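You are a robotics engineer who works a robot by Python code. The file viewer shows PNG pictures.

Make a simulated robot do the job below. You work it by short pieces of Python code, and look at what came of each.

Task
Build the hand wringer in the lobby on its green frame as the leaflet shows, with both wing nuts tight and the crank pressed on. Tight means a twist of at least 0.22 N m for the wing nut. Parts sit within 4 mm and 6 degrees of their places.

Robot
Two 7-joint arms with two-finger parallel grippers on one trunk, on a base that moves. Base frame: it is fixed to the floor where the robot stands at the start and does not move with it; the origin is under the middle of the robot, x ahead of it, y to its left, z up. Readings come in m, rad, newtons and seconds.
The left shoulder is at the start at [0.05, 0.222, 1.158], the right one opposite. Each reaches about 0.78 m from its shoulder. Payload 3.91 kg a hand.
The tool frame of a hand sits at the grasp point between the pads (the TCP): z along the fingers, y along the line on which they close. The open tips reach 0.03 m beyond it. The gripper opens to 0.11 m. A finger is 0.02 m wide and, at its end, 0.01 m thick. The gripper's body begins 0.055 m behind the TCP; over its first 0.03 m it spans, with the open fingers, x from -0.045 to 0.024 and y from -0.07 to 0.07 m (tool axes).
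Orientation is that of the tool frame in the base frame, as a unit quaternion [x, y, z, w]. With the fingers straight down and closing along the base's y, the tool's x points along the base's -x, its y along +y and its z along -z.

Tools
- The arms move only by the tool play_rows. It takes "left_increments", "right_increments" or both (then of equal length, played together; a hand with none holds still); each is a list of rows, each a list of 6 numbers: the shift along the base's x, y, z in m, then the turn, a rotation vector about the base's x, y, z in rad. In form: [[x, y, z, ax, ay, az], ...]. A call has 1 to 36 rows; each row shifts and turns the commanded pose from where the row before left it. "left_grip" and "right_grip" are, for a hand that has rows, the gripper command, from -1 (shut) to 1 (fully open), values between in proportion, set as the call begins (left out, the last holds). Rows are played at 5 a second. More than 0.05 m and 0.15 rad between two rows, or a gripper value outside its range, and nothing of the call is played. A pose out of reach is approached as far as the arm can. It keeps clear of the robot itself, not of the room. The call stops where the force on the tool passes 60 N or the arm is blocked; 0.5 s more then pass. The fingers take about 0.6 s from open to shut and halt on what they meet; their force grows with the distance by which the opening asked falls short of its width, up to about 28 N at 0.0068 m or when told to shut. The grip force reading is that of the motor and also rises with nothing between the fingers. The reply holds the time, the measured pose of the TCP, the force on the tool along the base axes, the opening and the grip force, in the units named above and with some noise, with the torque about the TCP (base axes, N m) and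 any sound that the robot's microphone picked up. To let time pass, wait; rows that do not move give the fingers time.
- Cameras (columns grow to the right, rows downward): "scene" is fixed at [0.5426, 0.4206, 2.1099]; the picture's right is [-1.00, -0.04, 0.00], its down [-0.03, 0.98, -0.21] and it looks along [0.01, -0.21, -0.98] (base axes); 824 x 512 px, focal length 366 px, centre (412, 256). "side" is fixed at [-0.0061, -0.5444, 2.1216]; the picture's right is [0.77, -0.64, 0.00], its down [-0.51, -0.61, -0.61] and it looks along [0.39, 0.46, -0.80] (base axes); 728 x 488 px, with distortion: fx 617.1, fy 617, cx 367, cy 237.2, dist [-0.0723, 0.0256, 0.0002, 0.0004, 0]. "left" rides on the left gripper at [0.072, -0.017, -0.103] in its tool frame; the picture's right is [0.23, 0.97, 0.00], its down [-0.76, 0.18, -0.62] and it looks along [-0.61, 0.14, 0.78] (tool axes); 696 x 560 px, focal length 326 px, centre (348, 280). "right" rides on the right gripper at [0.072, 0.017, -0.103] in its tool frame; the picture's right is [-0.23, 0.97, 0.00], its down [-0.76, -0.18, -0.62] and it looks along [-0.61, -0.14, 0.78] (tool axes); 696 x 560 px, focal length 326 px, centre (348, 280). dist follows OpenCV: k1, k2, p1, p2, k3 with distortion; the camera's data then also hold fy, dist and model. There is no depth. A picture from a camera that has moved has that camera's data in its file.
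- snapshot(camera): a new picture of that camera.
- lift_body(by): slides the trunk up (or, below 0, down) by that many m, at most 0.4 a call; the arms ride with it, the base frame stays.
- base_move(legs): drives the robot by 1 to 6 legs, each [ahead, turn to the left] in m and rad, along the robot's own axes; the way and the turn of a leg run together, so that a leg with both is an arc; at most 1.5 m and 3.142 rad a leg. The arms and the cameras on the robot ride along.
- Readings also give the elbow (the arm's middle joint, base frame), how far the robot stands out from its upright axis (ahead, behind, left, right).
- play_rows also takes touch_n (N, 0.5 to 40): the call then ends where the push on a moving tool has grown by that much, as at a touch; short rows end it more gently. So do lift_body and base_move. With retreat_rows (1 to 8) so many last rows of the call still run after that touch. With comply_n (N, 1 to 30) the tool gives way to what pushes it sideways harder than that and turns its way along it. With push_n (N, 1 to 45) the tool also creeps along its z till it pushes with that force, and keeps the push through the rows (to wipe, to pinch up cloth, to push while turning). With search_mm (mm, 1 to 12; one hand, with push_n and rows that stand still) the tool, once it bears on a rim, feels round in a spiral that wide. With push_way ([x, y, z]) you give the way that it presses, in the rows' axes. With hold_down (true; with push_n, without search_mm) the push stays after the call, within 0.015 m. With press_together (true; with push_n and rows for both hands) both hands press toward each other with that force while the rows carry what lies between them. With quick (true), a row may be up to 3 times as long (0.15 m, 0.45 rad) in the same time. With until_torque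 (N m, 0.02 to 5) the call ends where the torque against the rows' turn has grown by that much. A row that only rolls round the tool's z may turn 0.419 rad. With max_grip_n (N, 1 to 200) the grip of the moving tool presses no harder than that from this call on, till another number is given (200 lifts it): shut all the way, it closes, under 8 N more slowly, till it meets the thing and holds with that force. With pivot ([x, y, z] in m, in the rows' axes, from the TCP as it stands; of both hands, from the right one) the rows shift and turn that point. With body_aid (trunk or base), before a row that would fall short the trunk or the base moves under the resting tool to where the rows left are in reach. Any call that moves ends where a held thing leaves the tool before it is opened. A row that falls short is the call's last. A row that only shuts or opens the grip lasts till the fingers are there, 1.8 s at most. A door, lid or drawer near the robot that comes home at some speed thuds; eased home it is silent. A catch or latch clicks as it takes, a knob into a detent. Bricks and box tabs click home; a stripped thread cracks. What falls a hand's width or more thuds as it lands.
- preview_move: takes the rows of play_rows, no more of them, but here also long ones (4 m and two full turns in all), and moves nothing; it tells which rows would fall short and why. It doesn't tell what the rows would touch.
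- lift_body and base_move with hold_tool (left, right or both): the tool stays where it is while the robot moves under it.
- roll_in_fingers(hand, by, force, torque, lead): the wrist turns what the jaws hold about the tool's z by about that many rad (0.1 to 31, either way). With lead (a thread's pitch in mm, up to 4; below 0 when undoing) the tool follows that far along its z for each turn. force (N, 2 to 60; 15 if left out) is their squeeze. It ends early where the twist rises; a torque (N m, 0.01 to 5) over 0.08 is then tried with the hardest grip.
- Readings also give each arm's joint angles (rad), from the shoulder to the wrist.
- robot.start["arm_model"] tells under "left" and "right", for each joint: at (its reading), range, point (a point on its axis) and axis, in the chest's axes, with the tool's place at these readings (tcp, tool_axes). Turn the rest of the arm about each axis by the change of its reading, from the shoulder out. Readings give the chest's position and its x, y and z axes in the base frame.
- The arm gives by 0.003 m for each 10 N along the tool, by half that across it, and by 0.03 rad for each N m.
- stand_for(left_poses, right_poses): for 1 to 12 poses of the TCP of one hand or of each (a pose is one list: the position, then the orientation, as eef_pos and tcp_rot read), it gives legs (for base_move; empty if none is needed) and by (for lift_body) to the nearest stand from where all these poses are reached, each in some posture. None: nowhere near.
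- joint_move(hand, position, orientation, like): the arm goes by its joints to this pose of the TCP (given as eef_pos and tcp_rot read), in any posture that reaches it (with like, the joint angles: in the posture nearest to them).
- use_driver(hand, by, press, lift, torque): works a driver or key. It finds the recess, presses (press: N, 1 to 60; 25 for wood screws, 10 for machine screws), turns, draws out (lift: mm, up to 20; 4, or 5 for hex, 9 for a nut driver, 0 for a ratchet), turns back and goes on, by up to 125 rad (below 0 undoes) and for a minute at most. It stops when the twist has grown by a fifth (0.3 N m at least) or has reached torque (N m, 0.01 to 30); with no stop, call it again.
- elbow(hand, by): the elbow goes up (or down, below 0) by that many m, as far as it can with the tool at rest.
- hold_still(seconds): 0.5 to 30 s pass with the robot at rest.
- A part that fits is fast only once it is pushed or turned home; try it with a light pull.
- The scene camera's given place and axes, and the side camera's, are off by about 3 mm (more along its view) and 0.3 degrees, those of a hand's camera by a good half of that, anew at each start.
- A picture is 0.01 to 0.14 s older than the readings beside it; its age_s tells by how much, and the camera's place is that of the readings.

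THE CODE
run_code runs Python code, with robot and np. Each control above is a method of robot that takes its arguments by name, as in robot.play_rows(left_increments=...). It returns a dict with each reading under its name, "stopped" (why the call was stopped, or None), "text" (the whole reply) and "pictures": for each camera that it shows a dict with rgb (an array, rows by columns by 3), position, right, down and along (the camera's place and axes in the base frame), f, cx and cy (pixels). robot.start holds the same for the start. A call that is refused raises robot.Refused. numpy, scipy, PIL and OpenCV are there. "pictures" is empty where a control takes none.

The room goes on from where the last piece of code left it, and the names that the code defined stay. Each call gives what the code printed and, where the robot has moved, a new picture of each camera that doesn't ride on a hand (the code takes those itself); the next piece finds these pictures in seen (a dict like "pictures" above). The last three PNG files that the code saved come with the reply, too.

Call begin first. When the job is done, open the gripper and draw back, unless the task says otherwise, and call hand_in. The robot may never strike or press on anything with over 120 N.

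Request:
begin()

```text
The code runs in /workdir/runs/start0.
t: 0.0
left_eef_pos: [0.3009, 0.1601, 1.1566]
left_tcp_rot: [0.0, 1.0, 0.0, -0.001]
left_wrist_force: [0.3, -0.4, -0.2]
left_wrist_torque: [0.02, -0.04, 0.0]
left_gripper_width: 0.1103
left_gripper_force: 0.1
left_joint angles: [1.845, 0.787, -1.145, 2.124, 2.098, -1.967, 1.489]
left_elbow: [0.2616, 0.4182, 1.2254]
right_eef_pos: [0.3241, -0.1022, 1.1573]
right_tcp_rot: [0.0, 1.0, -0.001, 0.0]
right_wrist_force: [-0.4, -0.1, 0.3]
right_wrist_torque: [0.03, 0.0, -0.01]
right_gripper_width: 0.1099
right_gripper_force: 0.1
right_joint angles: [2.149, 0.625, -1.545, 1.981, -0.991, 1.707, -1.738]
right_elbow: [0.2624, -0.3796, 1.2955]
trunk travel left (down, up): [-0.4, 0.082]
robot x, y, heading: [0.0022, 0.0021, 0.002]
stands out: [0.371, 0.293, 0.488, 0.438]
chest position: [-0.0006, 0.0007, 1.1584]
chest axes: [[1.0, 0.0, 0.0], [0.0, 1.0, 0.0], [0.0, 0.0, 1.0]]
at 0 s; pictures: scene, side
```

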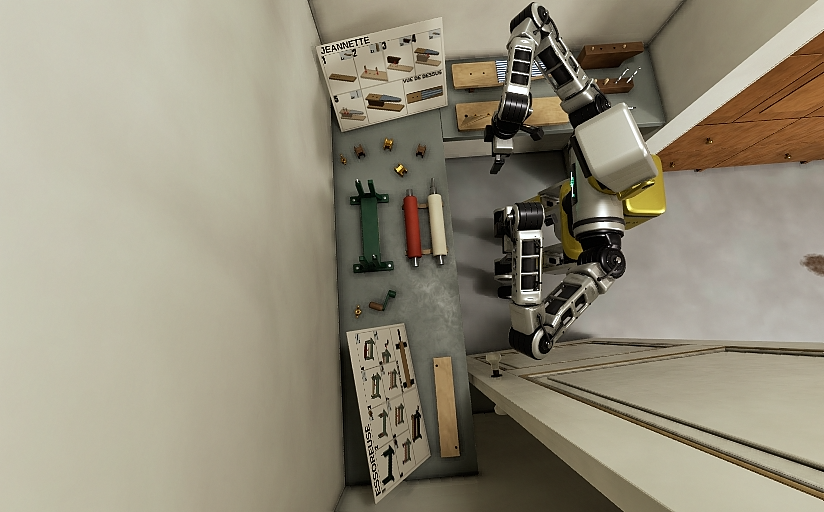

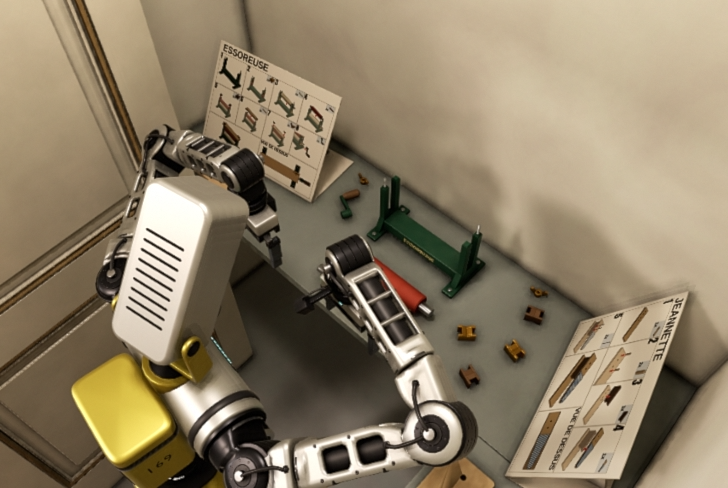

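```python
import numpy as np, cv2, time
from PIL import Image
print(robot.start.keys())
print(robot.start['arm_model'])
for k,v in robot.start['pictures'].items():
    print(k,{a:b for a,b in v.items() if a!='rgb'})
def save(img,name,scale=1,crop=None):
    if crop is not None:
        x0,y0,x1,y1=crop
        img=img[y0:y1,x0:x1]
    if scale!=1:
        img=cv2.resize(img,None,fx=scale,fy=scale,interpolation=cv2.INTER_CUBIC)
    Image.fromarray(img).save(name)
l=robot.snapshot(camera='left'); r=robot.snapshot(camera='right')
print(l.keys()); print(l['text'])
save(l['pictures']['left']['rgb'],'l.png'); save(r['pictures']['right']['rgb'],'r.png')
save(robot.start['pictures']['scene']['rgb'],'s.png',4,(310,110,490,350))
```

```text
dict_keys(['stopped', 'text', 't', 'left_eef_pos', 'left_tcp_rot', 'left_wrist_force', 'left_wrist_torque', 'left_gripper_width', 'left_gripper_force', 'left_joint angles', 'left_elbow', 'right_eef_pos', 'right_tcp_rot', 'right_wrist_force', 'right_wrist_torque', 'right_gripper_width', 'right_gripper_force', 'right_joint angles', 'right_elbow', 'trunk travel left (down, up)', 'robot x, y, heading', 'stands out', 'chest position', 'chest axes', 'pictures', 'arm_model'])
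{'left': {'at': [1.84516, 0.78767, -1.14511, 2.12354, 2.09736, -1.96734, 1.48807], 'range': [[-1.15192, 2.96706], [-0.40143, 2.56563], [-2.56563, 2.56563], [0.03491, 2.51327], [-2.86234, 2.86234], [-2.00713, 2.00713], [-3.00197, 3.00197]], 'point': [[0.05, 0.1578, 0.0], [0.05, 0.2222, 0.0], [0.1106, 0.2855, 0.0171], [0.2623, 0.4203, 0.0683], [0.2863, 0.3409, 0.1132], [0.3014, 0.1609, 0.189], [0.3013, 0.1609, 0.134]], 'axis': [[0.0, -1.0, 0.0], [-0.2709, 0.0, 0.9626], [-0.6792, -0.7087, -0.1911], [0.5285, -0.2914, -0.7974], [-0.0769, 0.919, -0.3868], [-0.9965, -0.0833, 0.0003], [0.0002, 0.0007, 1.0]], 'slides': [False, False, False, False, False, False, False], 'tcp': [0.3013, 0.1608, -0.001], 'tool_axes': [[-1.0, -0.0006, 0.0002], [-0.0006, 1.0, -0.0007], [-0.0002, -0.0007, -1.0]]}, 'right': {'at': [2.14937, 0.62465, -1.54514, 1.98043, -0.991, 1.70728, -1.73852], 'range': [[-1.15192, 2.96706], [-0.40143, 2.56563], [-2.56563, 2.56563], [0.03491, 2.51327], [-2.86234, 2.86234], [-2.00713, 2.00713], [-3.00197, 3.00197]], 'point': [[0.05, -0.1578, 0.0], [0.05, -0.2222, 0.0], [0.1106, -0.2744, 0.0396], [0.2616, -0.38, 0.1388], [0.2931, -0.2943, 0.1622], [0.3256, -0.103, 0.1889], [0.3256, -0.103, 0.1339]], 'axis': [[0.0, -1.0, 0.0], [0.5468, 0.0, -0.8373], [0.6792, -0.5848, 0.4436], [-0.5592, -0.0208, 0.8288], [0.1656, 0.9767, 0.1362], [-0.9859, 0.1672, 0.0001], [-0.0001, 0.0002, -1.0]], 'slides': [False, False, False, False, False, False, False], 'tcp': [0.3256, -0.103, -0.0011], 'tool_axes': [[-1.0, 0.0002, 0.0001], [0.0002, 1.0, 0.0002], [-0.0001, 0.0002, -1.0]]}}
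scene {'position': array([0.5426, 0.4206, 2.1099]), 'right': array([-0.9994, -0.0356,  0.    ]), 'down': array([-0.0348,  0.9764, -0.2132]), 'along': array([ 0.0076, -0.213 , -0.977 ]), 'f': 365.6, 'cx': 412.0, 'cy': 256.0, 'age_s': 0.026}
right {'position': array([ 0.2525, -0.087 ,  1.2593]), 'right': array([0.2268, 0.9739, 0.0013]), 'down': array([ 0.7611, -0.1782,  0.6236]), 'along': array([ 0.6076, -0.1404, -0.7817]), 'f': 326.4, 'cx': 348.0, 'cy': 280.0, 'age_s': 0.047}
left {'position': array([0.23  , 0.1426, 1.2616]), 'right': array([-0.2274,  0.9738, -0.0014]), 'down': array([0.7621, 0.1789, 0.6222]), 'along': array([ 0.6062,  0.1404, -0.7828]), 'f': 326.4, 'cx': 348.0, 'cy': 280.0, 'age_s': 0.034}
side {'position': array([-0.0061, -0.5444,  2.1216]), 'right': array([ 0.766 , -0.6428,  0.    ]), 'down': array([-0.5112, -0.6092, -0.6063]), 'along': array([ 0.3897,  0.4644, -0.7953]), 'f': 617.1, 'cx': 367.0, 'cy': 237.2, 'fy': 617.0, 'dist': array([-0.0723,  0.0256,  0.0002,  0.0004,  0.    ]), 'model': 'radial', 'age_s': 0.043}
dict_keys(['stopped', 'text', 'taken', 'pictures'])
taken
at 0 s; pictures: l.png, r.png, s.png
```

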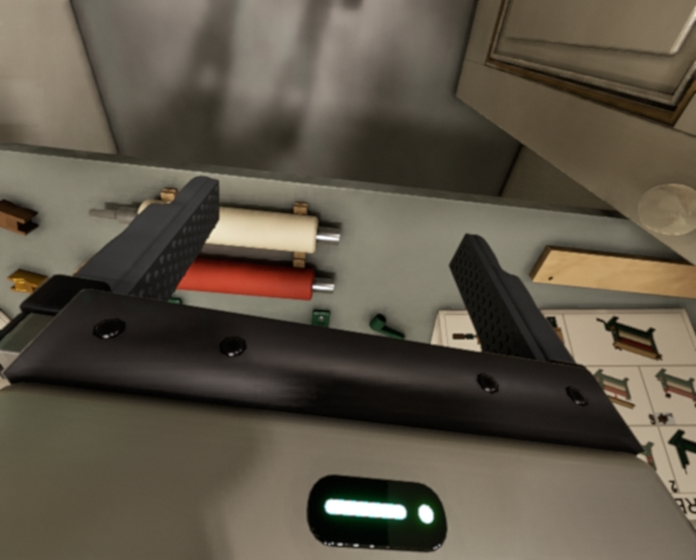

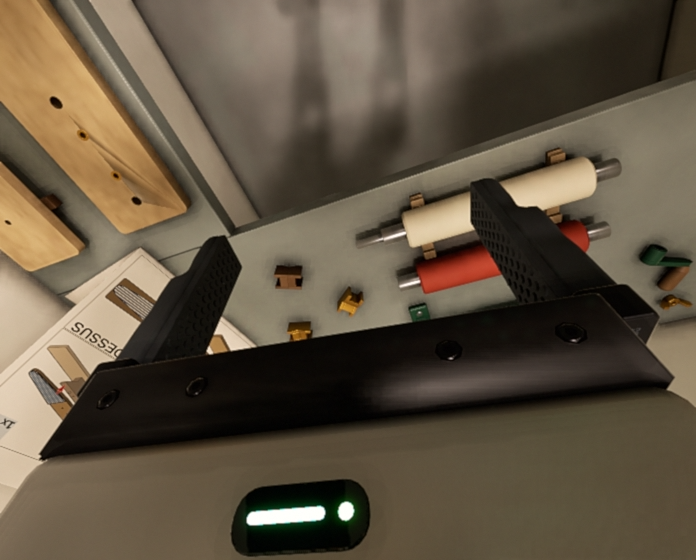

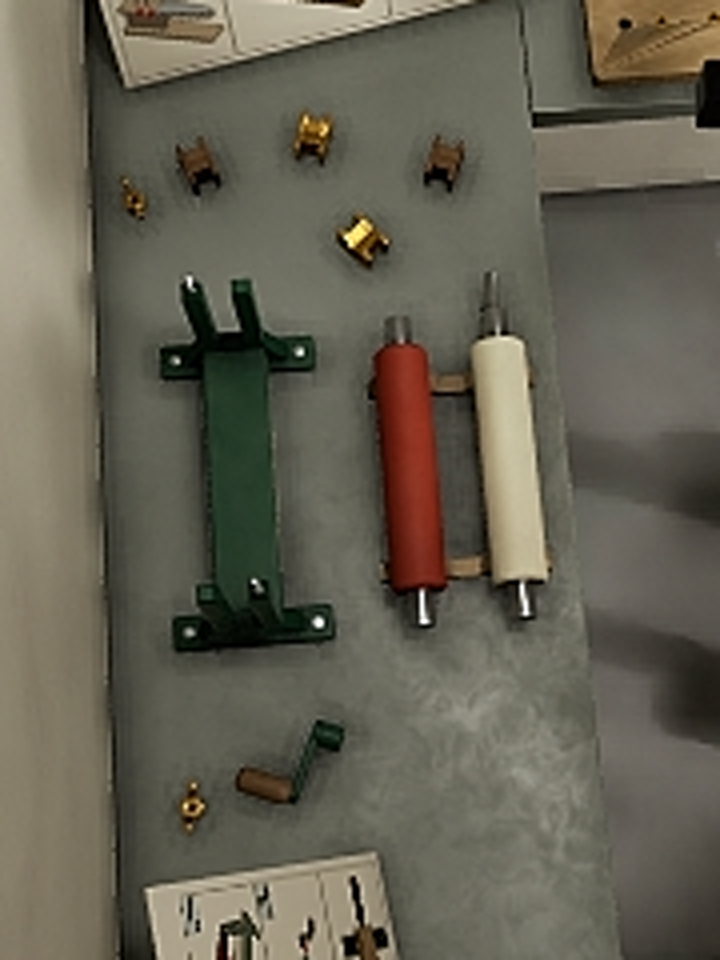

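```python
from scipy.spatial.transform import Rotation as Rot
def ray(c,u,v):
    if 'dist' in c and c.get('dist') is not None:
        K=np.array([[c['f'],0,c['cx']],[0,c.get('fy',c['f']),c['cy']],[0,0,1]])
        p=cv2.undistortPoints(np.array([[[u,v]]],float),K,np.array(c['dist']))[0,0]
        x,y=p
    else:
        x=(u-c['cx'])/c['f']; y=(v-c['cy'])/c['f']
    d=np.array(c['along'])+x*np.array(c['right'])+y*np.array(c['down'])
    return np.array(c['position'],float), d/np.linalg.norm(d)
def onz(c,u,v,z):
    o,d=ray(c,u,v); return o+d*(z-o[2])/d[2]
def onplane(c,u,v,p0,n):
    o,d=ray(c,u,v); n=np.array(n,float); return o+d*((np.array(p0)-o)@n)/(d@n)
def proj(c,P):
    q=np.array(P,float)-np.array(c['position'])
    x=q@np.array(c['right']); y=q@np.array(c['down']); z=q@np.array(c['along'])
    x=x/z;y=y/z
    if 'dist' in c and c.get('dist') is not None:
        k1,k2,p1,p2,k3=c['dist']; r2=x*x+y*y; s=1+k1*r2+k2*r2*r2+k3*r2**3
        x,y=x*s+2*p1*x*y+p2*(r2+2*x*x), y*s+p1*(r2+2*y*y)+2*p2*x*y
    return np.array([c['cx']+c['f']*x, c['cy']+c.get('fy',c['f'])*y]).T
def tri(obs):
    A=np.zeros((3,3));b=np.zeros(3)
    for c,u,v in obs:
        o,d=ray(c,u,v); M=np.eye(3)-np.outer(d,d); A+=M;b+=M@o
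    P=np.linalg.solve(A,b)
    return P,[np.round(proj(c,P)-[u,v],1).tolist() for c,u,v in obs]
np.set_printoptions(precision=4,suppress=True,linewidth=160)
S0=robot.start['pictures']['scene']; D0=robot.start['pictures']['side']; L0=l['pictures']['left']; R0=r['pictures']['right']
print('block brown1',tri([(S0,421,150.5),(D0,469,377),(R0,289,277)]))
print('block gold1',tri([(S0,401,170),(D0,466,332),(R0,350,301)]))
print('leaflet corners')
print(tri([(S0,404,323),(D0,311,202)]))
print(tri([(S0,347,332),(D0,341,97)]))
print(tri([(S0,376,502),(D0,222,41)]))
save(D0['rgb'],'a.png',4,(190,30,380,230))
save(D0['rgb'],'b.png',4,(320,160,560,400))
save(S0['rgb'],'c.png',5,(335,310,480,512))
```

```text
block brown1 (array([ 0.5332, -0.249 ,  0.8654]), [[-0.1, 1.0], [-0.2, -0.3], [-2.6, 1.0]])
block gold1 (array([ 0.6041, -0.1677,  0.8675]), [[-0.1, 0.9], [-0.7, 0.7], [-1.6, 2.1]])
leaflet corners
(array([0.5717, 0.3793, 0.8619]), [[-0.2, -0.1], [-0.3, 0.1]])
(array([0.7156, 0.4168, 1.1204]), [[-0.2, -0.1], [-0.2, 0.1]])
(array([0.6162, 0.8169, 1.1168]), [[-0.2, -0.1], [-0.2, 0.0]])
at 0 s; pictures: a.png, b.png, c.png
```

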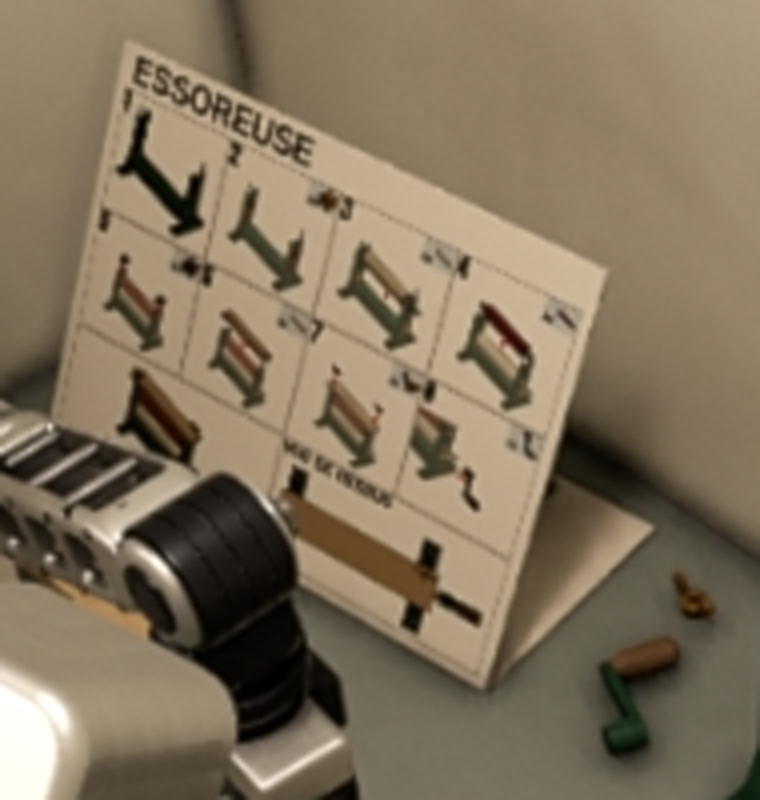

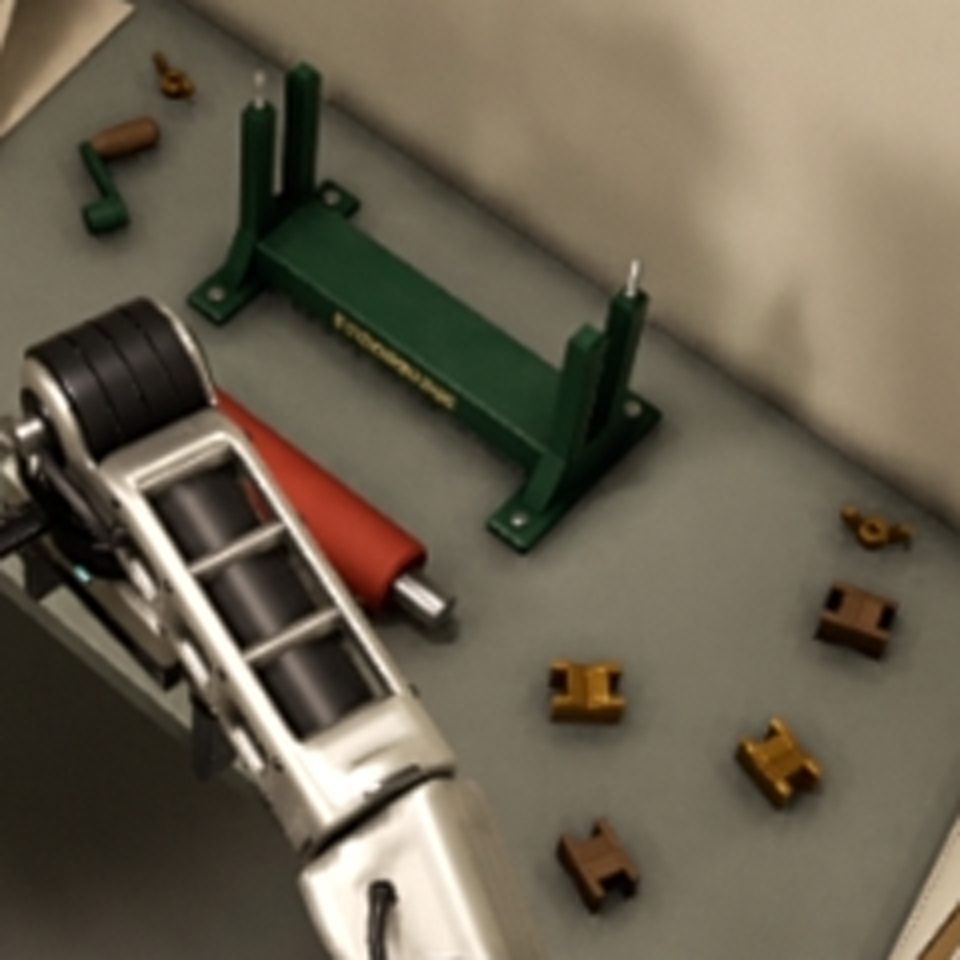

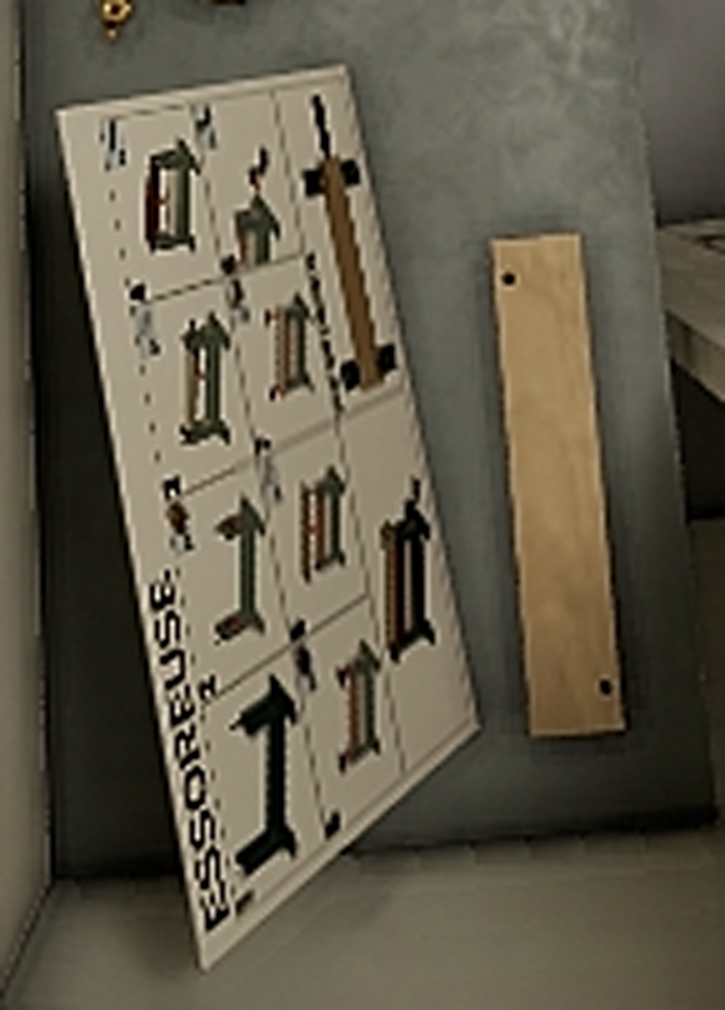

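```python
save(S0['rgb'],'a.png',4,(430,310,680,512))
save(D0['rgb'],'b.png',2,(0,0,400,488))
TZ=0.855
for n,(u,v) in dict(tab_edge1=(441,110),tab_edge2=(478,472),tabback1=(332,130),tabback2=(345,484),bar1=(433.5,357.5),bar2=(451,356.5),bar3=(460,456),bar4=(441,457),
   foot1=(354,200),foot2=(385,198),foot3=(357.5,268),foot4=(389.5,266),nut1=(343.5,160),nut2=(358,311.5),crank=(392,294),handle=(376,306)).items():
    print(n,onz(S0,u,v,TZ+0.005))
for n,(u,v) in dict(d1=(468,355),d2=(520,350),d3=(640,342),d4=(824,347),d5=(468,378)).items():
    print(n,onz(S0,u,v,0))
print(tri([(S0,493,357),(L0,672,213)]))
```

```text
tab_edge1 [ 0.4616 -0.4283  0.86  ]
tab_edge2 [0.3235 0.8257 0.86  ]
tabback1 [ 0.8722 -0.3288  0.86  ]
tabback2 [0.733  0.8738 0.86  ]
bar1 [0.4692 0.4881 0.86  ]
bar2 [0.4116 0.4829 0.86  ]
bar3 [0.3796 0.7823 0.86  ]
bar4 [0.4389 0.7873 0.86  ]
foot1 [ 0.7696 -0.0518  0.86  ]
foot2 [ 0.6578 -0.0635  0.86  ]
foot3 [0.74   0.1975 0.86  ]
foot4 [0.6293 0.1865 0.86  ]
nut1 [ 0.8194 -0.2073  0.86  ]
nut2 [0.7283 0.3469 0.86  ]
crank [0.616  0.2835 0.86  ]
handle [0.6684 0.3262 0.86  ]
d1 [0.2267 0.5143 0.    ]
d2 [-0.0638  0.4769  0.    ]
d3 [-0.7389  0.4093  0.    ]
d4 [-1.7665  0.3999  0.    ]
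d5 [0.2264 0.6367 0.    ]
(array([0.2991, 0.4738, 0.9796]), [[-0.1, -0.0], [0.4, -0.2]])
at 0 s; pictures: a.png, b.png
```

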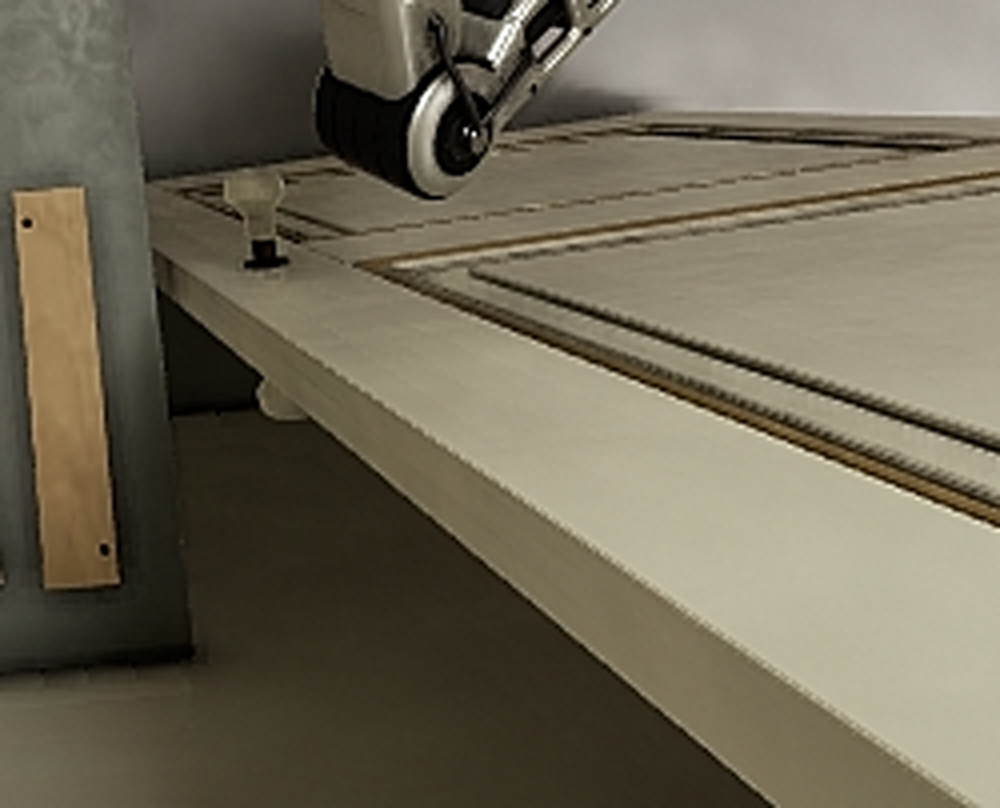

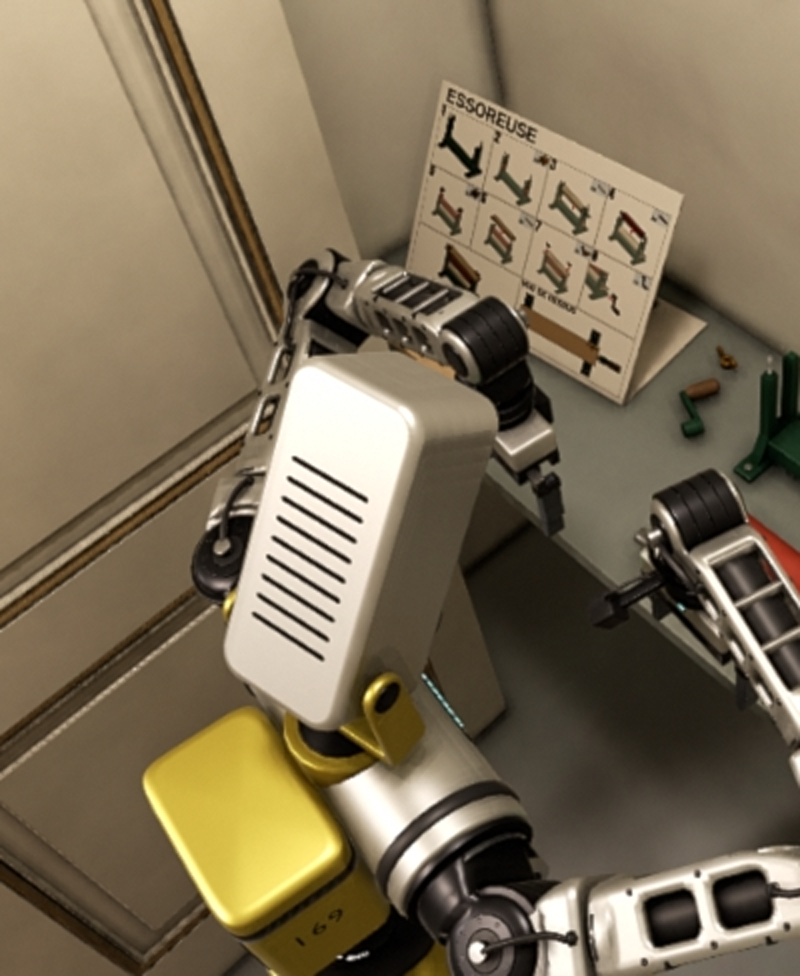

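```python
im=S0['rgb'].astype(float)/255
save((255*im**0.7).astype(np.uint8),'a.png',4,(430,110,690,370))
def qdown(yaw):
    return (Rot.from_euler('z',yaw)*Rot.from_quat([0,1,0,0])).as_quat().tolist()
r_=robot.stand_for(left_poses=[[0.70,0.19,1.05]+qdown(0.1),[0.70,0.19,0.9]+qdown(0.1),[0.728,0.347,0.87]+qdown(0.1),[0.43,0.63,0.87]+qdown(0.1)],right_poses=[[0.82,-0.207,0.87]+qdown(0.1),[0.71,-0.06,1.05]+qdown(0.1),[0.53,-0.25,0.87]+qdown(0.1)])
print(r_)
import inspect
print([m for m in dir(robot) if not m.startswith('_')])
```

```text
{'stopped': None, 'text': 'legs: [[0.0, 0.244], [0.3092, 0.0], [0.0, -0.244]]\nby: -0.2', 'legs': [[0.0, 0.244], [0.3092, 0.0], [0.0, -0.244]], 'by': -0.2, 'pictures': {}}
['Refused', 'start']
at 0 s; pictures: scene, side, a.png
```

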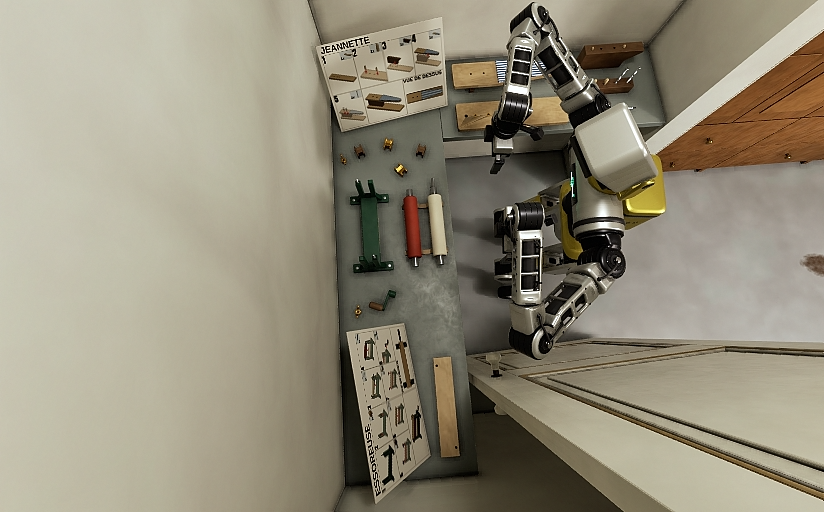

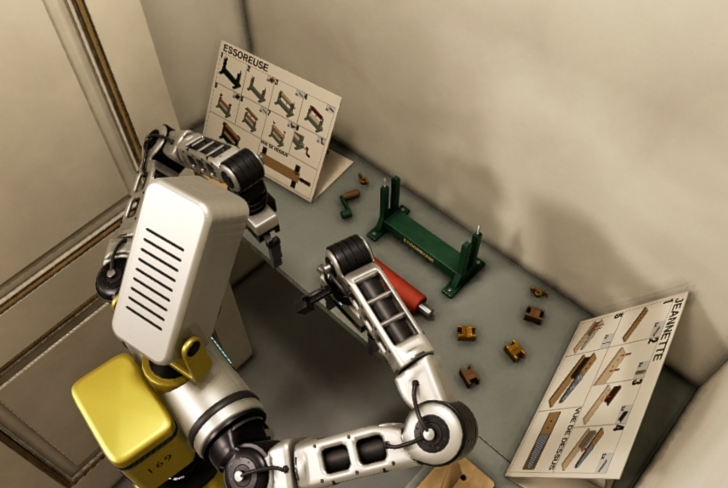

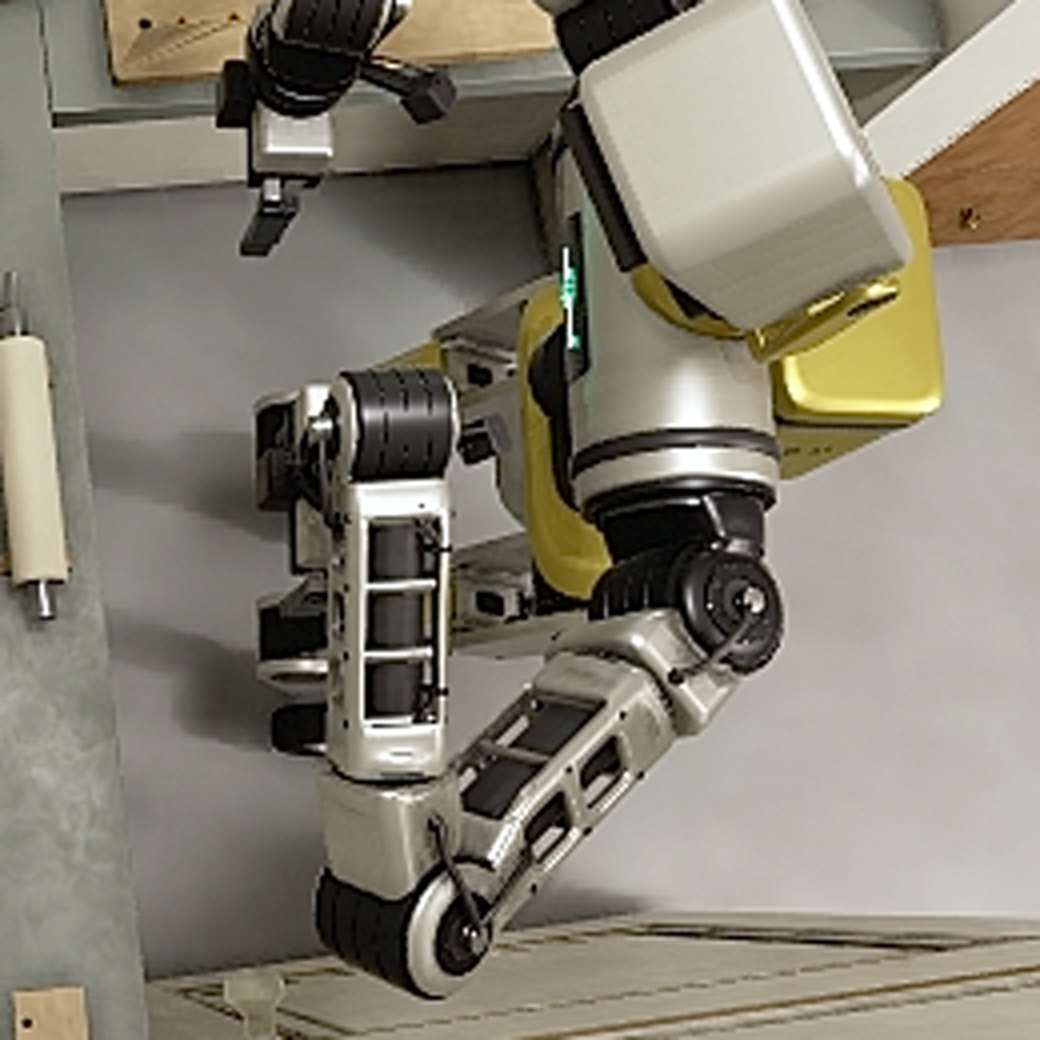

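```python
st=dict(robot.start)
LOG=[]
def upd(r):
    for k,v in r.items():
        if k not in('pictures',): st[k]=v
    return r
def P(h): return np.array(st[h+'_eef_pos'],float)
def RR(h): return Rot.from_quat(st[h+'_tcp_rot'])
YAW=0.108
RD=Rot.from_quat([0,1,0,0])
def Rdown(yaw,tilt=0.0,roll=0.0):
    # yaw about z; tilt>0 swings the fingers forward (about the yawed y)
    return Rot.from_euler('z',yaw)*Rot.from_euler('y',-tilt)*Rot.from_euler('x',roll)*RD
def mkrows(dp,dr,step=0.04,astep=0.12,n=None):
    if n is None: n=int(max(1,np.ceil(np.linalg.norm(dp)/step),np.ceil(np.linalg.norm(dr)/astep)))
    return [list(map(float,np.r_[dp/n,dr/n]))]*n
def delta(h,pos,rot):
    dp=np.zeros(3) if pos is None else np.array(pos,float)-P(h)
    dr=np.zeros(3) if rot is None else (rot*RR(h).inv()).as_rotvec()
    return dp,dr
def brief(h):
    e=(RR(h)*RD.inv()).as_euler('ZYX')
    return f"{h}: p={P(h)} ypr={e} F={np.array(st[h+'_wrist_force'])} T={np.array(st[h+'_wrist_torque'])} w={st[h+'_gripper_width']:.4f} gf={st[h+'_gripper_force']} elb={np.array(st[h+'_elbow'])} stop={st['stopped']}"
def play(h,rows,grip=None,quiet=False,**kw):
    a={h+'_increments':rows}
    if grip is not None: a[h+'_grip']=float(grip)
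    r=upd(robot.play_rows(**a,**kw))
    if not quiet: print(brief(h))
    extra=[ln for ln in r['text'].split('\n') if not ln.startswith(('left_','right_','t:','trunk travel','robot x','stands out','chest '))]
    if extra and not quiet: print('   >>',' | '.join(extra))
    return r
def move(h,pos=None,rot=None,grip=None,step=0.04,astep=0.12,n=None,hold=0,quiet=False,**kw):
    dp,dr=delta(h,pos,rot)
    rows=mkrows(dp,dr,step,astep,n)+[[0.0]*6]*hold
    r=None
    while rows:
        r=play(h,rows[:36],grip,quiet,**kw); rows=rows[36:]
        if r['stopped']: break
    return r
def prev(h,pos,rot):
    dp,dr=delta(h,pos,rot)
    return robot.preview_move(**{h+'_increments':mkrows(dp,dr,0.05,0.15)[:36]})['text']
def snap(cam,name=None,scale=1,crop=None):
    c=robot.snapshot(camera=cam)['pictures'][cam]
    if name: save(c['rgb'],name,scale,crop)
    return c
r=move('left',[0.36,0.16,1.157],None)
print(r['text']); print(r['pictures'].keys())
r=move('left',[0.42,0.16,1.157],None)
r=move('right',[0.42,-0.16,1.157],None)
print(r['text'])
```

```text
left: p=[0.3591 0.1617 1.157 ] ypr=[0.    0.004 0.   ] F=[-0.7  0.6  0.3] T=[ 0.04 -0.02  0.  ] w=0.1103 gf=0.1 elb=[0.2589 0.4157 1.2479] stop=None
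   >> left joints allow a turn about the tool's z of: [4.189, -2.269]
t: 1.0
left_eef_pos: [0.3591, 0.1617, 1.157]
left_tcp_rot: [0.0, 1.0, 0.0, -0.002]
left_wrist_force: [-0.7, 0.6, 0.3]
left_wrist_torque: [0.04, -0.02, 0.0]
left_gripper_width: 0.1103
left_gripper_force: 0.1
left_joint angles: [1.969, 0.766, -1.388, 1.925, 2.019, -1.885, 1.257]
left_elbow: [0.2589, 0.4157, 1.2479]
right_eef_pos: [0.3239, -0.102, 1.1578]
right_tcp_rot: [0.0, 1.0, -0.001, 0.0]
right_wrist_force: [0.0, 0.0, 0.0]
right_wrist_torque: [0.0, -0.02, 0.01]
right_gripper_width: 0.1099
right_gripper_force: 0.1
right_joint angles: [2.149, 0.625, -1.546, 1.981, -0.991, 1.707, -1.738]
right_elbow: [0.2661, -0.38, 1.2998]
left joints allow a turn about the tool's z of: [4.189, -2.269]
trunk travel left (down, up): [-0.4, 0.082]
robot x, y, heading: [0.0022, 0.0021, 0.002]
stands out: [0.404, 0.293, 0.478, 0.437]
chest position: [-0.0008, -0.0009, 1.1594]
chest axes: [[1.0, 0.0, 0.0002], [0.0, 1.0, -0.0001], [-0.0002, 0.0001, 1.0]]
dict_keys([])
left: p=[0.419  0.1605 1.1557] ypr=[0.    0.006 0.   ] F=[-0.7  0.2 -0.2] T=[ 0.01 -0.01  0.01] w=0.1103 gf=0.1 elb=[0.2667 0.3941 1.2643] stop=None
   >> left joints allow a turn about the tool's z of: [4.014, -2.269]
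right: p=[ 0.4238 -0.1592  1.1544] ypr=[-0.     0.002 -0.002] F=[ 0.4 -0.8  0.3] T=[-0.01  0.    0.02] w=0.1099 gf=0.0 elb=[ 0.267  -0.3931  1.2729] stop=None
   >> right joints allow a turn about the tool's z of: [5.411, -0.873]
t: 3.1
left_eef_pos: [0.4186, 0.1605, 1.1558]
left_tcp_rot: [0.0, 1.0, 0.0, -0.001]
left_wrist_force: [0.1, -0.4, 0.2]
left_wrist_torque: [0.0, 0.02, -0.02]
left_gripper_width: 0.1103
left_gripper_force: 0.0
left_joint angles: [2.033, 0.679, -1.555, 1.686, 1.974, -1.826, 1.063]
left_elbow: [0.2688, 0.3945, 1.2664]
right_eef_pos: [0.4238, -0.1592, 1.1544]
right_tcp_rot: [0.0, 1.0, -0.001, -0.001]
right_wrist_force: [0.4, -0.8, 0.3]
right_wrist_torque: [-0.01, 0.0, 0.02]
right_gripper_width: 0.1099
right_gripper_force: 0.0
right_joint angles: [2.058, 0.67, -1.602, 1.67, -1.155, 1.798, -2.098]
right_elbow: [0.267, -0.3931, 1.2729]
right joints allow a turn about the tool's z of: [5.411, -0.873]
trunk travel left (down, up): [-0.4, 0.082]
robot x, y, heading: [0.0022, 0.0021, 0.002]
stands out: [0.47, 0.293, 0.455, 0.453]
chest position: [0.0001, 0.0009, 1.1586]
chest axes: [[1.0, 0.0, 0.0], [0.0, 1.0, -0.0001], [0.0, 0.0001, 1.0]]
at 3 s; pictures: scene, side
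```

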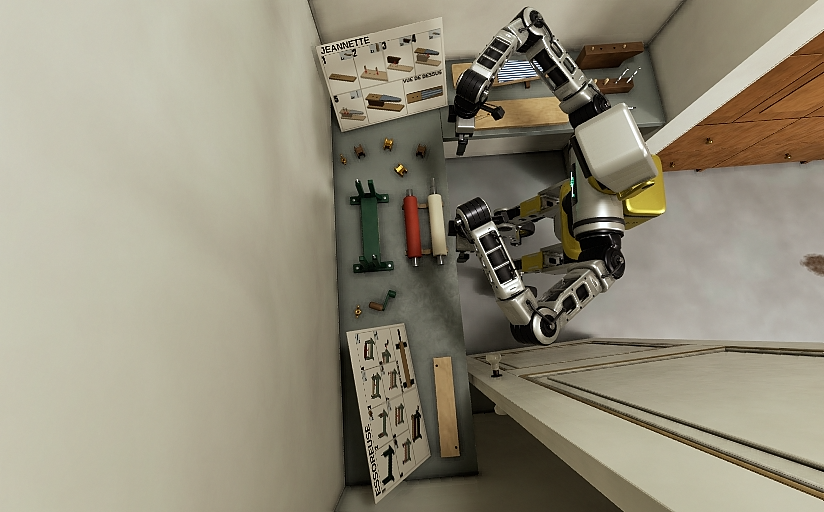

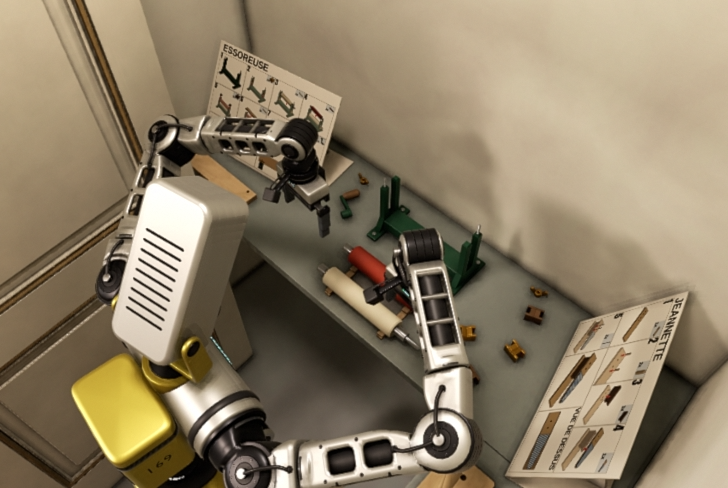

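```python
def room(p):
    c,s=np.cos(YAW),np.sin(YAW); p=np.array(p,float)
    return np.array([c*p[0]+s*p[1],-s*p[0]+c*p[1],p[2]])
def unroom(p):
    c,s=np.cos(YAW),np.sin(YAW); p=np.array(p,float)
    return np.array([c*p[0]-s*p[1],s*p[0]+c*p[1],p[2]])
def doorclear():
    e=room(st['left_elbow']); 
    dx=max(0,e[0]-0.40); dy=max(0,0.487-e[1])
    return np.hypot(dx,dy)-0.065
print(doorclear())
print(prev('left',[0.55,0.42,1.15],Rdown(0.8,0.45)))
move('left',[0.52,0.22,1.16],Rdown(0.25,0.15)); print(doorclear())
move('left',[0.54,0.32,1.16],Rdown(0.5,0.3)); print(doorclear())
c=snap('left','l.png',1.5)
```

```text
0.05877248637177579
every row is in reach
left: p=[0.5192 0.2212 1.16  ] ypr=[ 0.2495 -0.1513 -0.0008] F=[ 0.  -1.   0.6] T=[ 0.05 -0.03 -0.01] w=0.1103 gf=0.0 elb=[0.2751 0.3867 1.2649] stop=None
   >> left joints allow a turn about the tool's z of: [3.84, -2.094]
0.06720611904406248
left: p=[0.5434 0.32   1.159 ] ypr=[ 0.5024 -0.3021  0.0055] F=[-0.3  0.4  0.4] T=[-0.01  0.   -0.02] w=0.1103 gf=0.1 elb=[0.2511 0.4226 1.2572] stop=None
   >> left joints allow a turn about the tool's z of: [4.014, -1.92]
0.028928320326855606
at 5 s; pictures: scene, side, l.png
```

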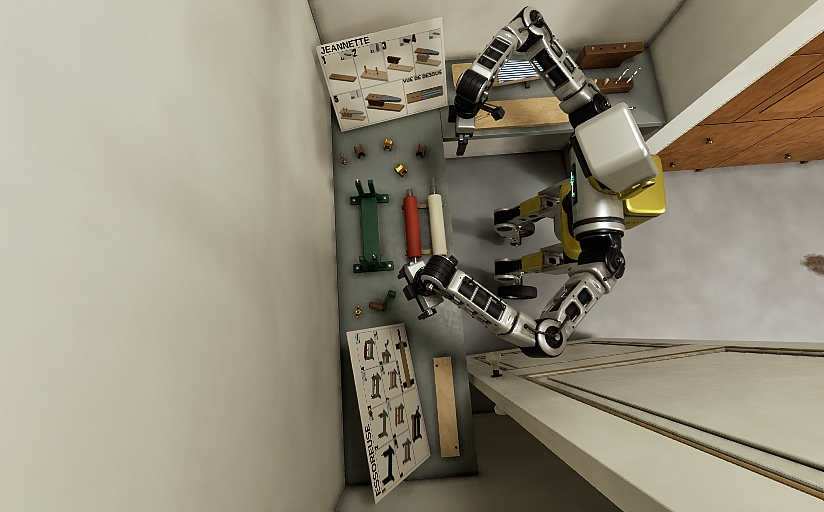

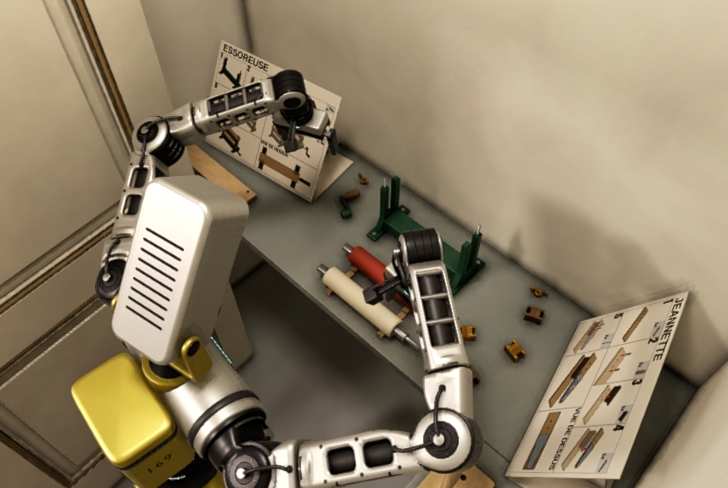

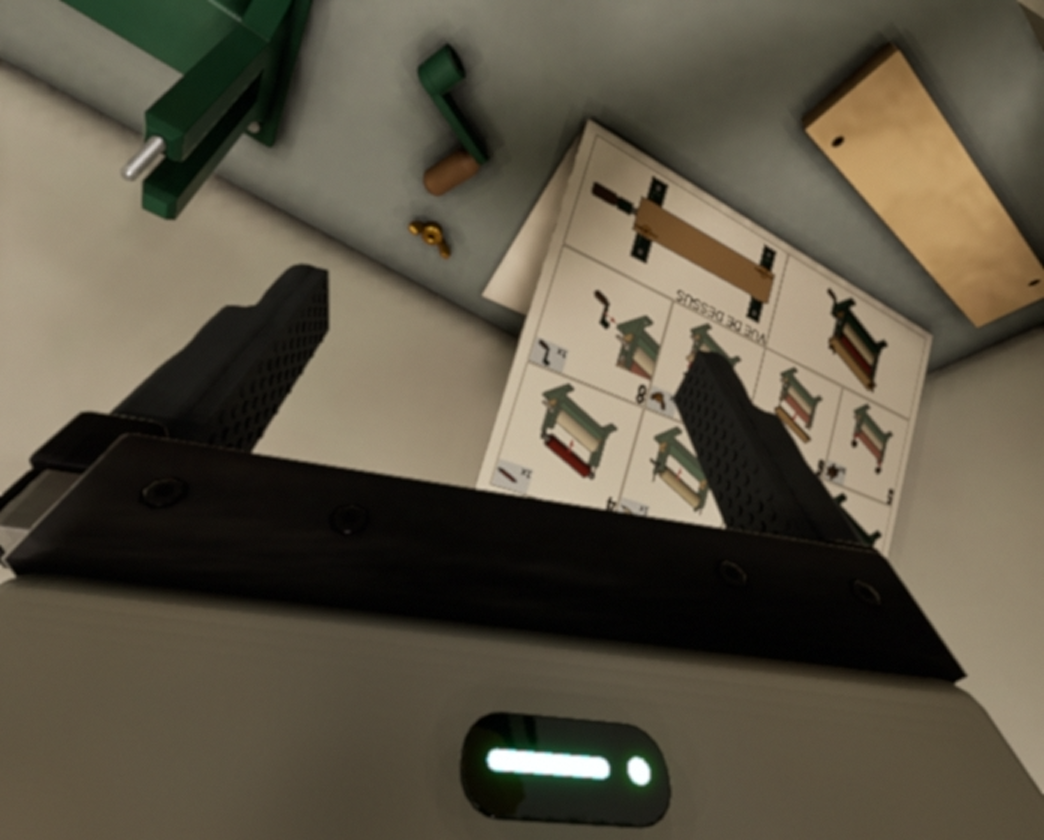

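```python
move('left',[0.44,0.12,1.17],Rdown(0,0)); print(doorclear())
r=upd(robot.base_move(legs=[[0.10,0.0],[0.0,0.106],[0.11,0]],touch_n=10)); print(r['text']); print(doorclear())
```

```text
left: p=[0.4372 0.1173 1.1743] ypr=[-0.002 -0.    -0.006] F=[ 0.  -0.3  0.7] T=[ 0.01  0.   -0.01] w=0.1103 gf=0.0 elb=[0.2895 0.3489 1.2791] stop=None
   >> left joints allow a turn about the tool's z of: [4.014, -2.443]
0.10633806209168423
t: 12.8
left_eef_pos: [0.6323, 0.1757, 1.1739]
left_tcp_rot: [-0.055, 0.998, -0.004, -0.001]
left_wrist_force: [0.3, 0.3, 0.2]
left_wrist_torque: [0.01, 0.02, 0.01]
left_gripper_width: 0.1103
left_gripper_force: 0.0
left_joint angles: [2.035, 0.513, -1.538, 1.518, 1.977, -1.836, 1.068]
left_elbow: [0.4604, 0.3913, 1.2808]
right_eef_pos: [0.6467, -0.1008, 1.1543]
right_tcp_rot: [-0.054, 0.999, -0.001, 0.0]
right_wrist_force: [0.6, -0.4, -0.2]
right_wrist_torque: [-0.03, 0.0, 0.01]
right_gripper_width: 0.1099
right_gripper_force: 0.0
right_joint angles: [2.059, 0.67, -1.6, 1.674, -1.155, 1.798, -2.094]
right_elbow: [0.5175, -0.3483, 1.272]
trunk travel left (down, up): [-0.4, 0.083]
robot x, y, heading: [0.2112, 0.007, 0.109]
stands out: [0.485, 0.293, 0.413, 0.453]
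chest position: [0.2099, 0.0112, 1.1574]
chest axes: [[0.994, 0.1094, -0.0003], [-0.1094, 0.994, 0.0], [0.0003, 0.0, 1.0]]
0.11323254909499705
at 13 s; pictures: scene, side
```

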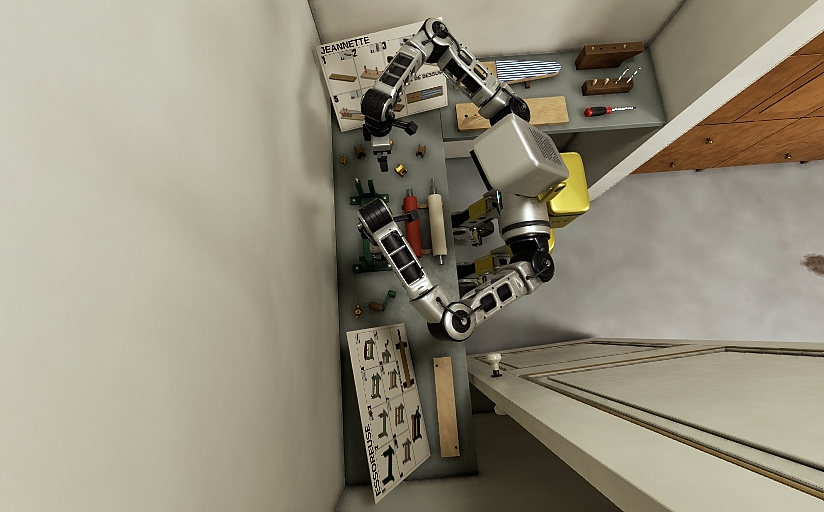

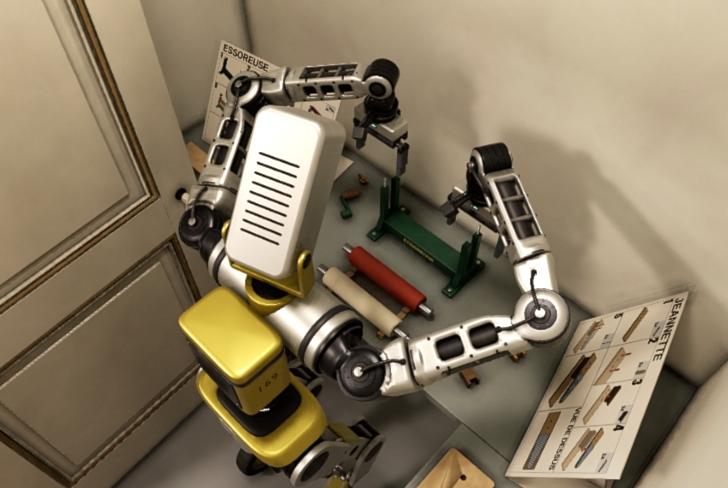

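```python
from scipy.optimize import least_squares
AM=robot.start['arm_model']
def chestT():
    return np.array(st['chest position'],float), np.array(st['chest axes'],float).T
def fk(h,q,ch=None):
    m=AM[h]; R=np.eye(3); t=np.zeros(3); pts=[]
    for i in range(7):
        a=np.array(m['axis'][i]); a=a/np.linalg.norm(a); p=np.array(m['point'][i])
        pts.append(R@p+t)
        Ri=Rot.from_rotvec(a*(q[i]-m['at'][i])).as_matrix()
        t=t+R@(p-Ri@p); R=R@Ri
    tcp=R@np.array(m['tcp'])+t; Rt=R@np.array(m['tool_axes']).T
    cp,cR=ch if ch is not None else chestT()
    return cp+cR@tcp, cR@Rt, np.array([cp+cR@p for p in pts])
def Q(h): return np.array(st[h+'_joint angles'],float)
for h in('left','right'):
    p,R,pts=fk(h,Q(h)); print(p-P(h),(Rot.from_matrix(R)*RR(h).inv()).as_rotvec(),pts[3]-st[h+'_elbow'])
def ik(h,pos,rot,q0,elbow=None,w=0.02,ch=None):
    rng=np.array(AM[h]['range']); Rm=rot.as_matrix()
    q0=np.clip(q0,rng[:,0]+0.031,rng[:,1]-0.031)
    def f(q):
        p,R,pts=fk(h,q,ch)
        e=[(p-pos)*10,Rot.from_matrix(R@Rm.T).as_rotvec()*3,(q-q0)*0.005]
        if elbow is not None: e.append((pts[3]-elbow)*w*10)
        return np.concatenate(e)
    s=least_squares(f,q0,bounds=(rng[:,0]+0.03,rng[:,1]-0.03),max_nfev=60)
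    p,R,pts=fk(h,s.x,ch)
    return s.x,np.linalg.norm(p-pos),np.linalg.norm(Rot.from_matrix(R@Rm.T).as_rotvec()),pts
def doorclr_pts(pts,tcp):
    segs=[(pts[1],pts[3],0.06),(pts[3],pts[3],0.068),(pts[3],pts[5],0.05),(pts[5],tcp,0.05)]
    best=9
    for a,b,r_ in segs:
        for s in np.linspace(0,1,12):
            e=room(a+(b-a)*s)
            dx=max(0,e[0]-0.40); dy=max(0,0.487-e[1],e[1]-0.53)
            best=min(best,np.hypot(dx,dy)-r_)
    return best
def doorclear():
    p,R,pts=fk('left',Q('left')); return doorclr_pts(pts,p)
print(doorclear())
for tcp,rot in [((0.60,0.46,1.15),Rdown(YAW+0.7,0.6)),((0.60,0.42,1.12),Rdown(YAW+0.7,0.7))]:
  for e in [(0.33,0.26,1.44),(0.42,0.33,1.40),(0.45,0.36,1.0)]:
    q,ep,er,pts=ik('left',unroom(tcp),rot,Q('left'),unroom(e))
    print(q,round(ep,4),round(er,3),room(pts[3]),doorclr_pts(pts,unroom(tcp)))
```

```text
[ 0.0013 -0.0002 -0.0005] [-0.0006 -0.0018 -0.0015] [-0.0003  0.0005 -0.0024]
[0.0007 0.0001 0.0006] [0.0029 0.0006 0.0008] [ 0.0009 -0.0002  0.    ]
0.10971941980799754
[ 2.9371  1.4936 -2.4502  2.0054  1.2951 -1.7192  1.0683] 0.0002 0.0 [0.2813 0.5066 1.1891] -0.068
[ 2.9371  1.4937 -2.4501  2.0054  1.295  -1.7192  1.0683] 0.0002 0.0 [0.2813 0.5066 1.1891] -0.068
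[ 0.8156  1.3494 -0.1539  2.0063  1.0959 -1.9771  0.9623] 0.0001 0.0 [0.3224 0.5006 1.1249] -0.068
[ 2.9142  1.4895 -2.5356  2.2073  1.1746 -1.6592  1.2843] 0.0002 0.0 [0.283  0.5066 1.1882] -0.068
[ 2.9143  1.4896 -2.5356  2.2073  1.1745 -1.6592  1.2842] 0.0002 0.0 [0.283  0.5066 1.1882] -0.068
[ 0.642   1.2754 -0.0797  2.2081  0.9568 -1.9771  1.103 ] 0.0001 0.0 [0.3278 0.4952 1.0987] -0.068
at 13 s; pictures: none, as the robot has not moved
```

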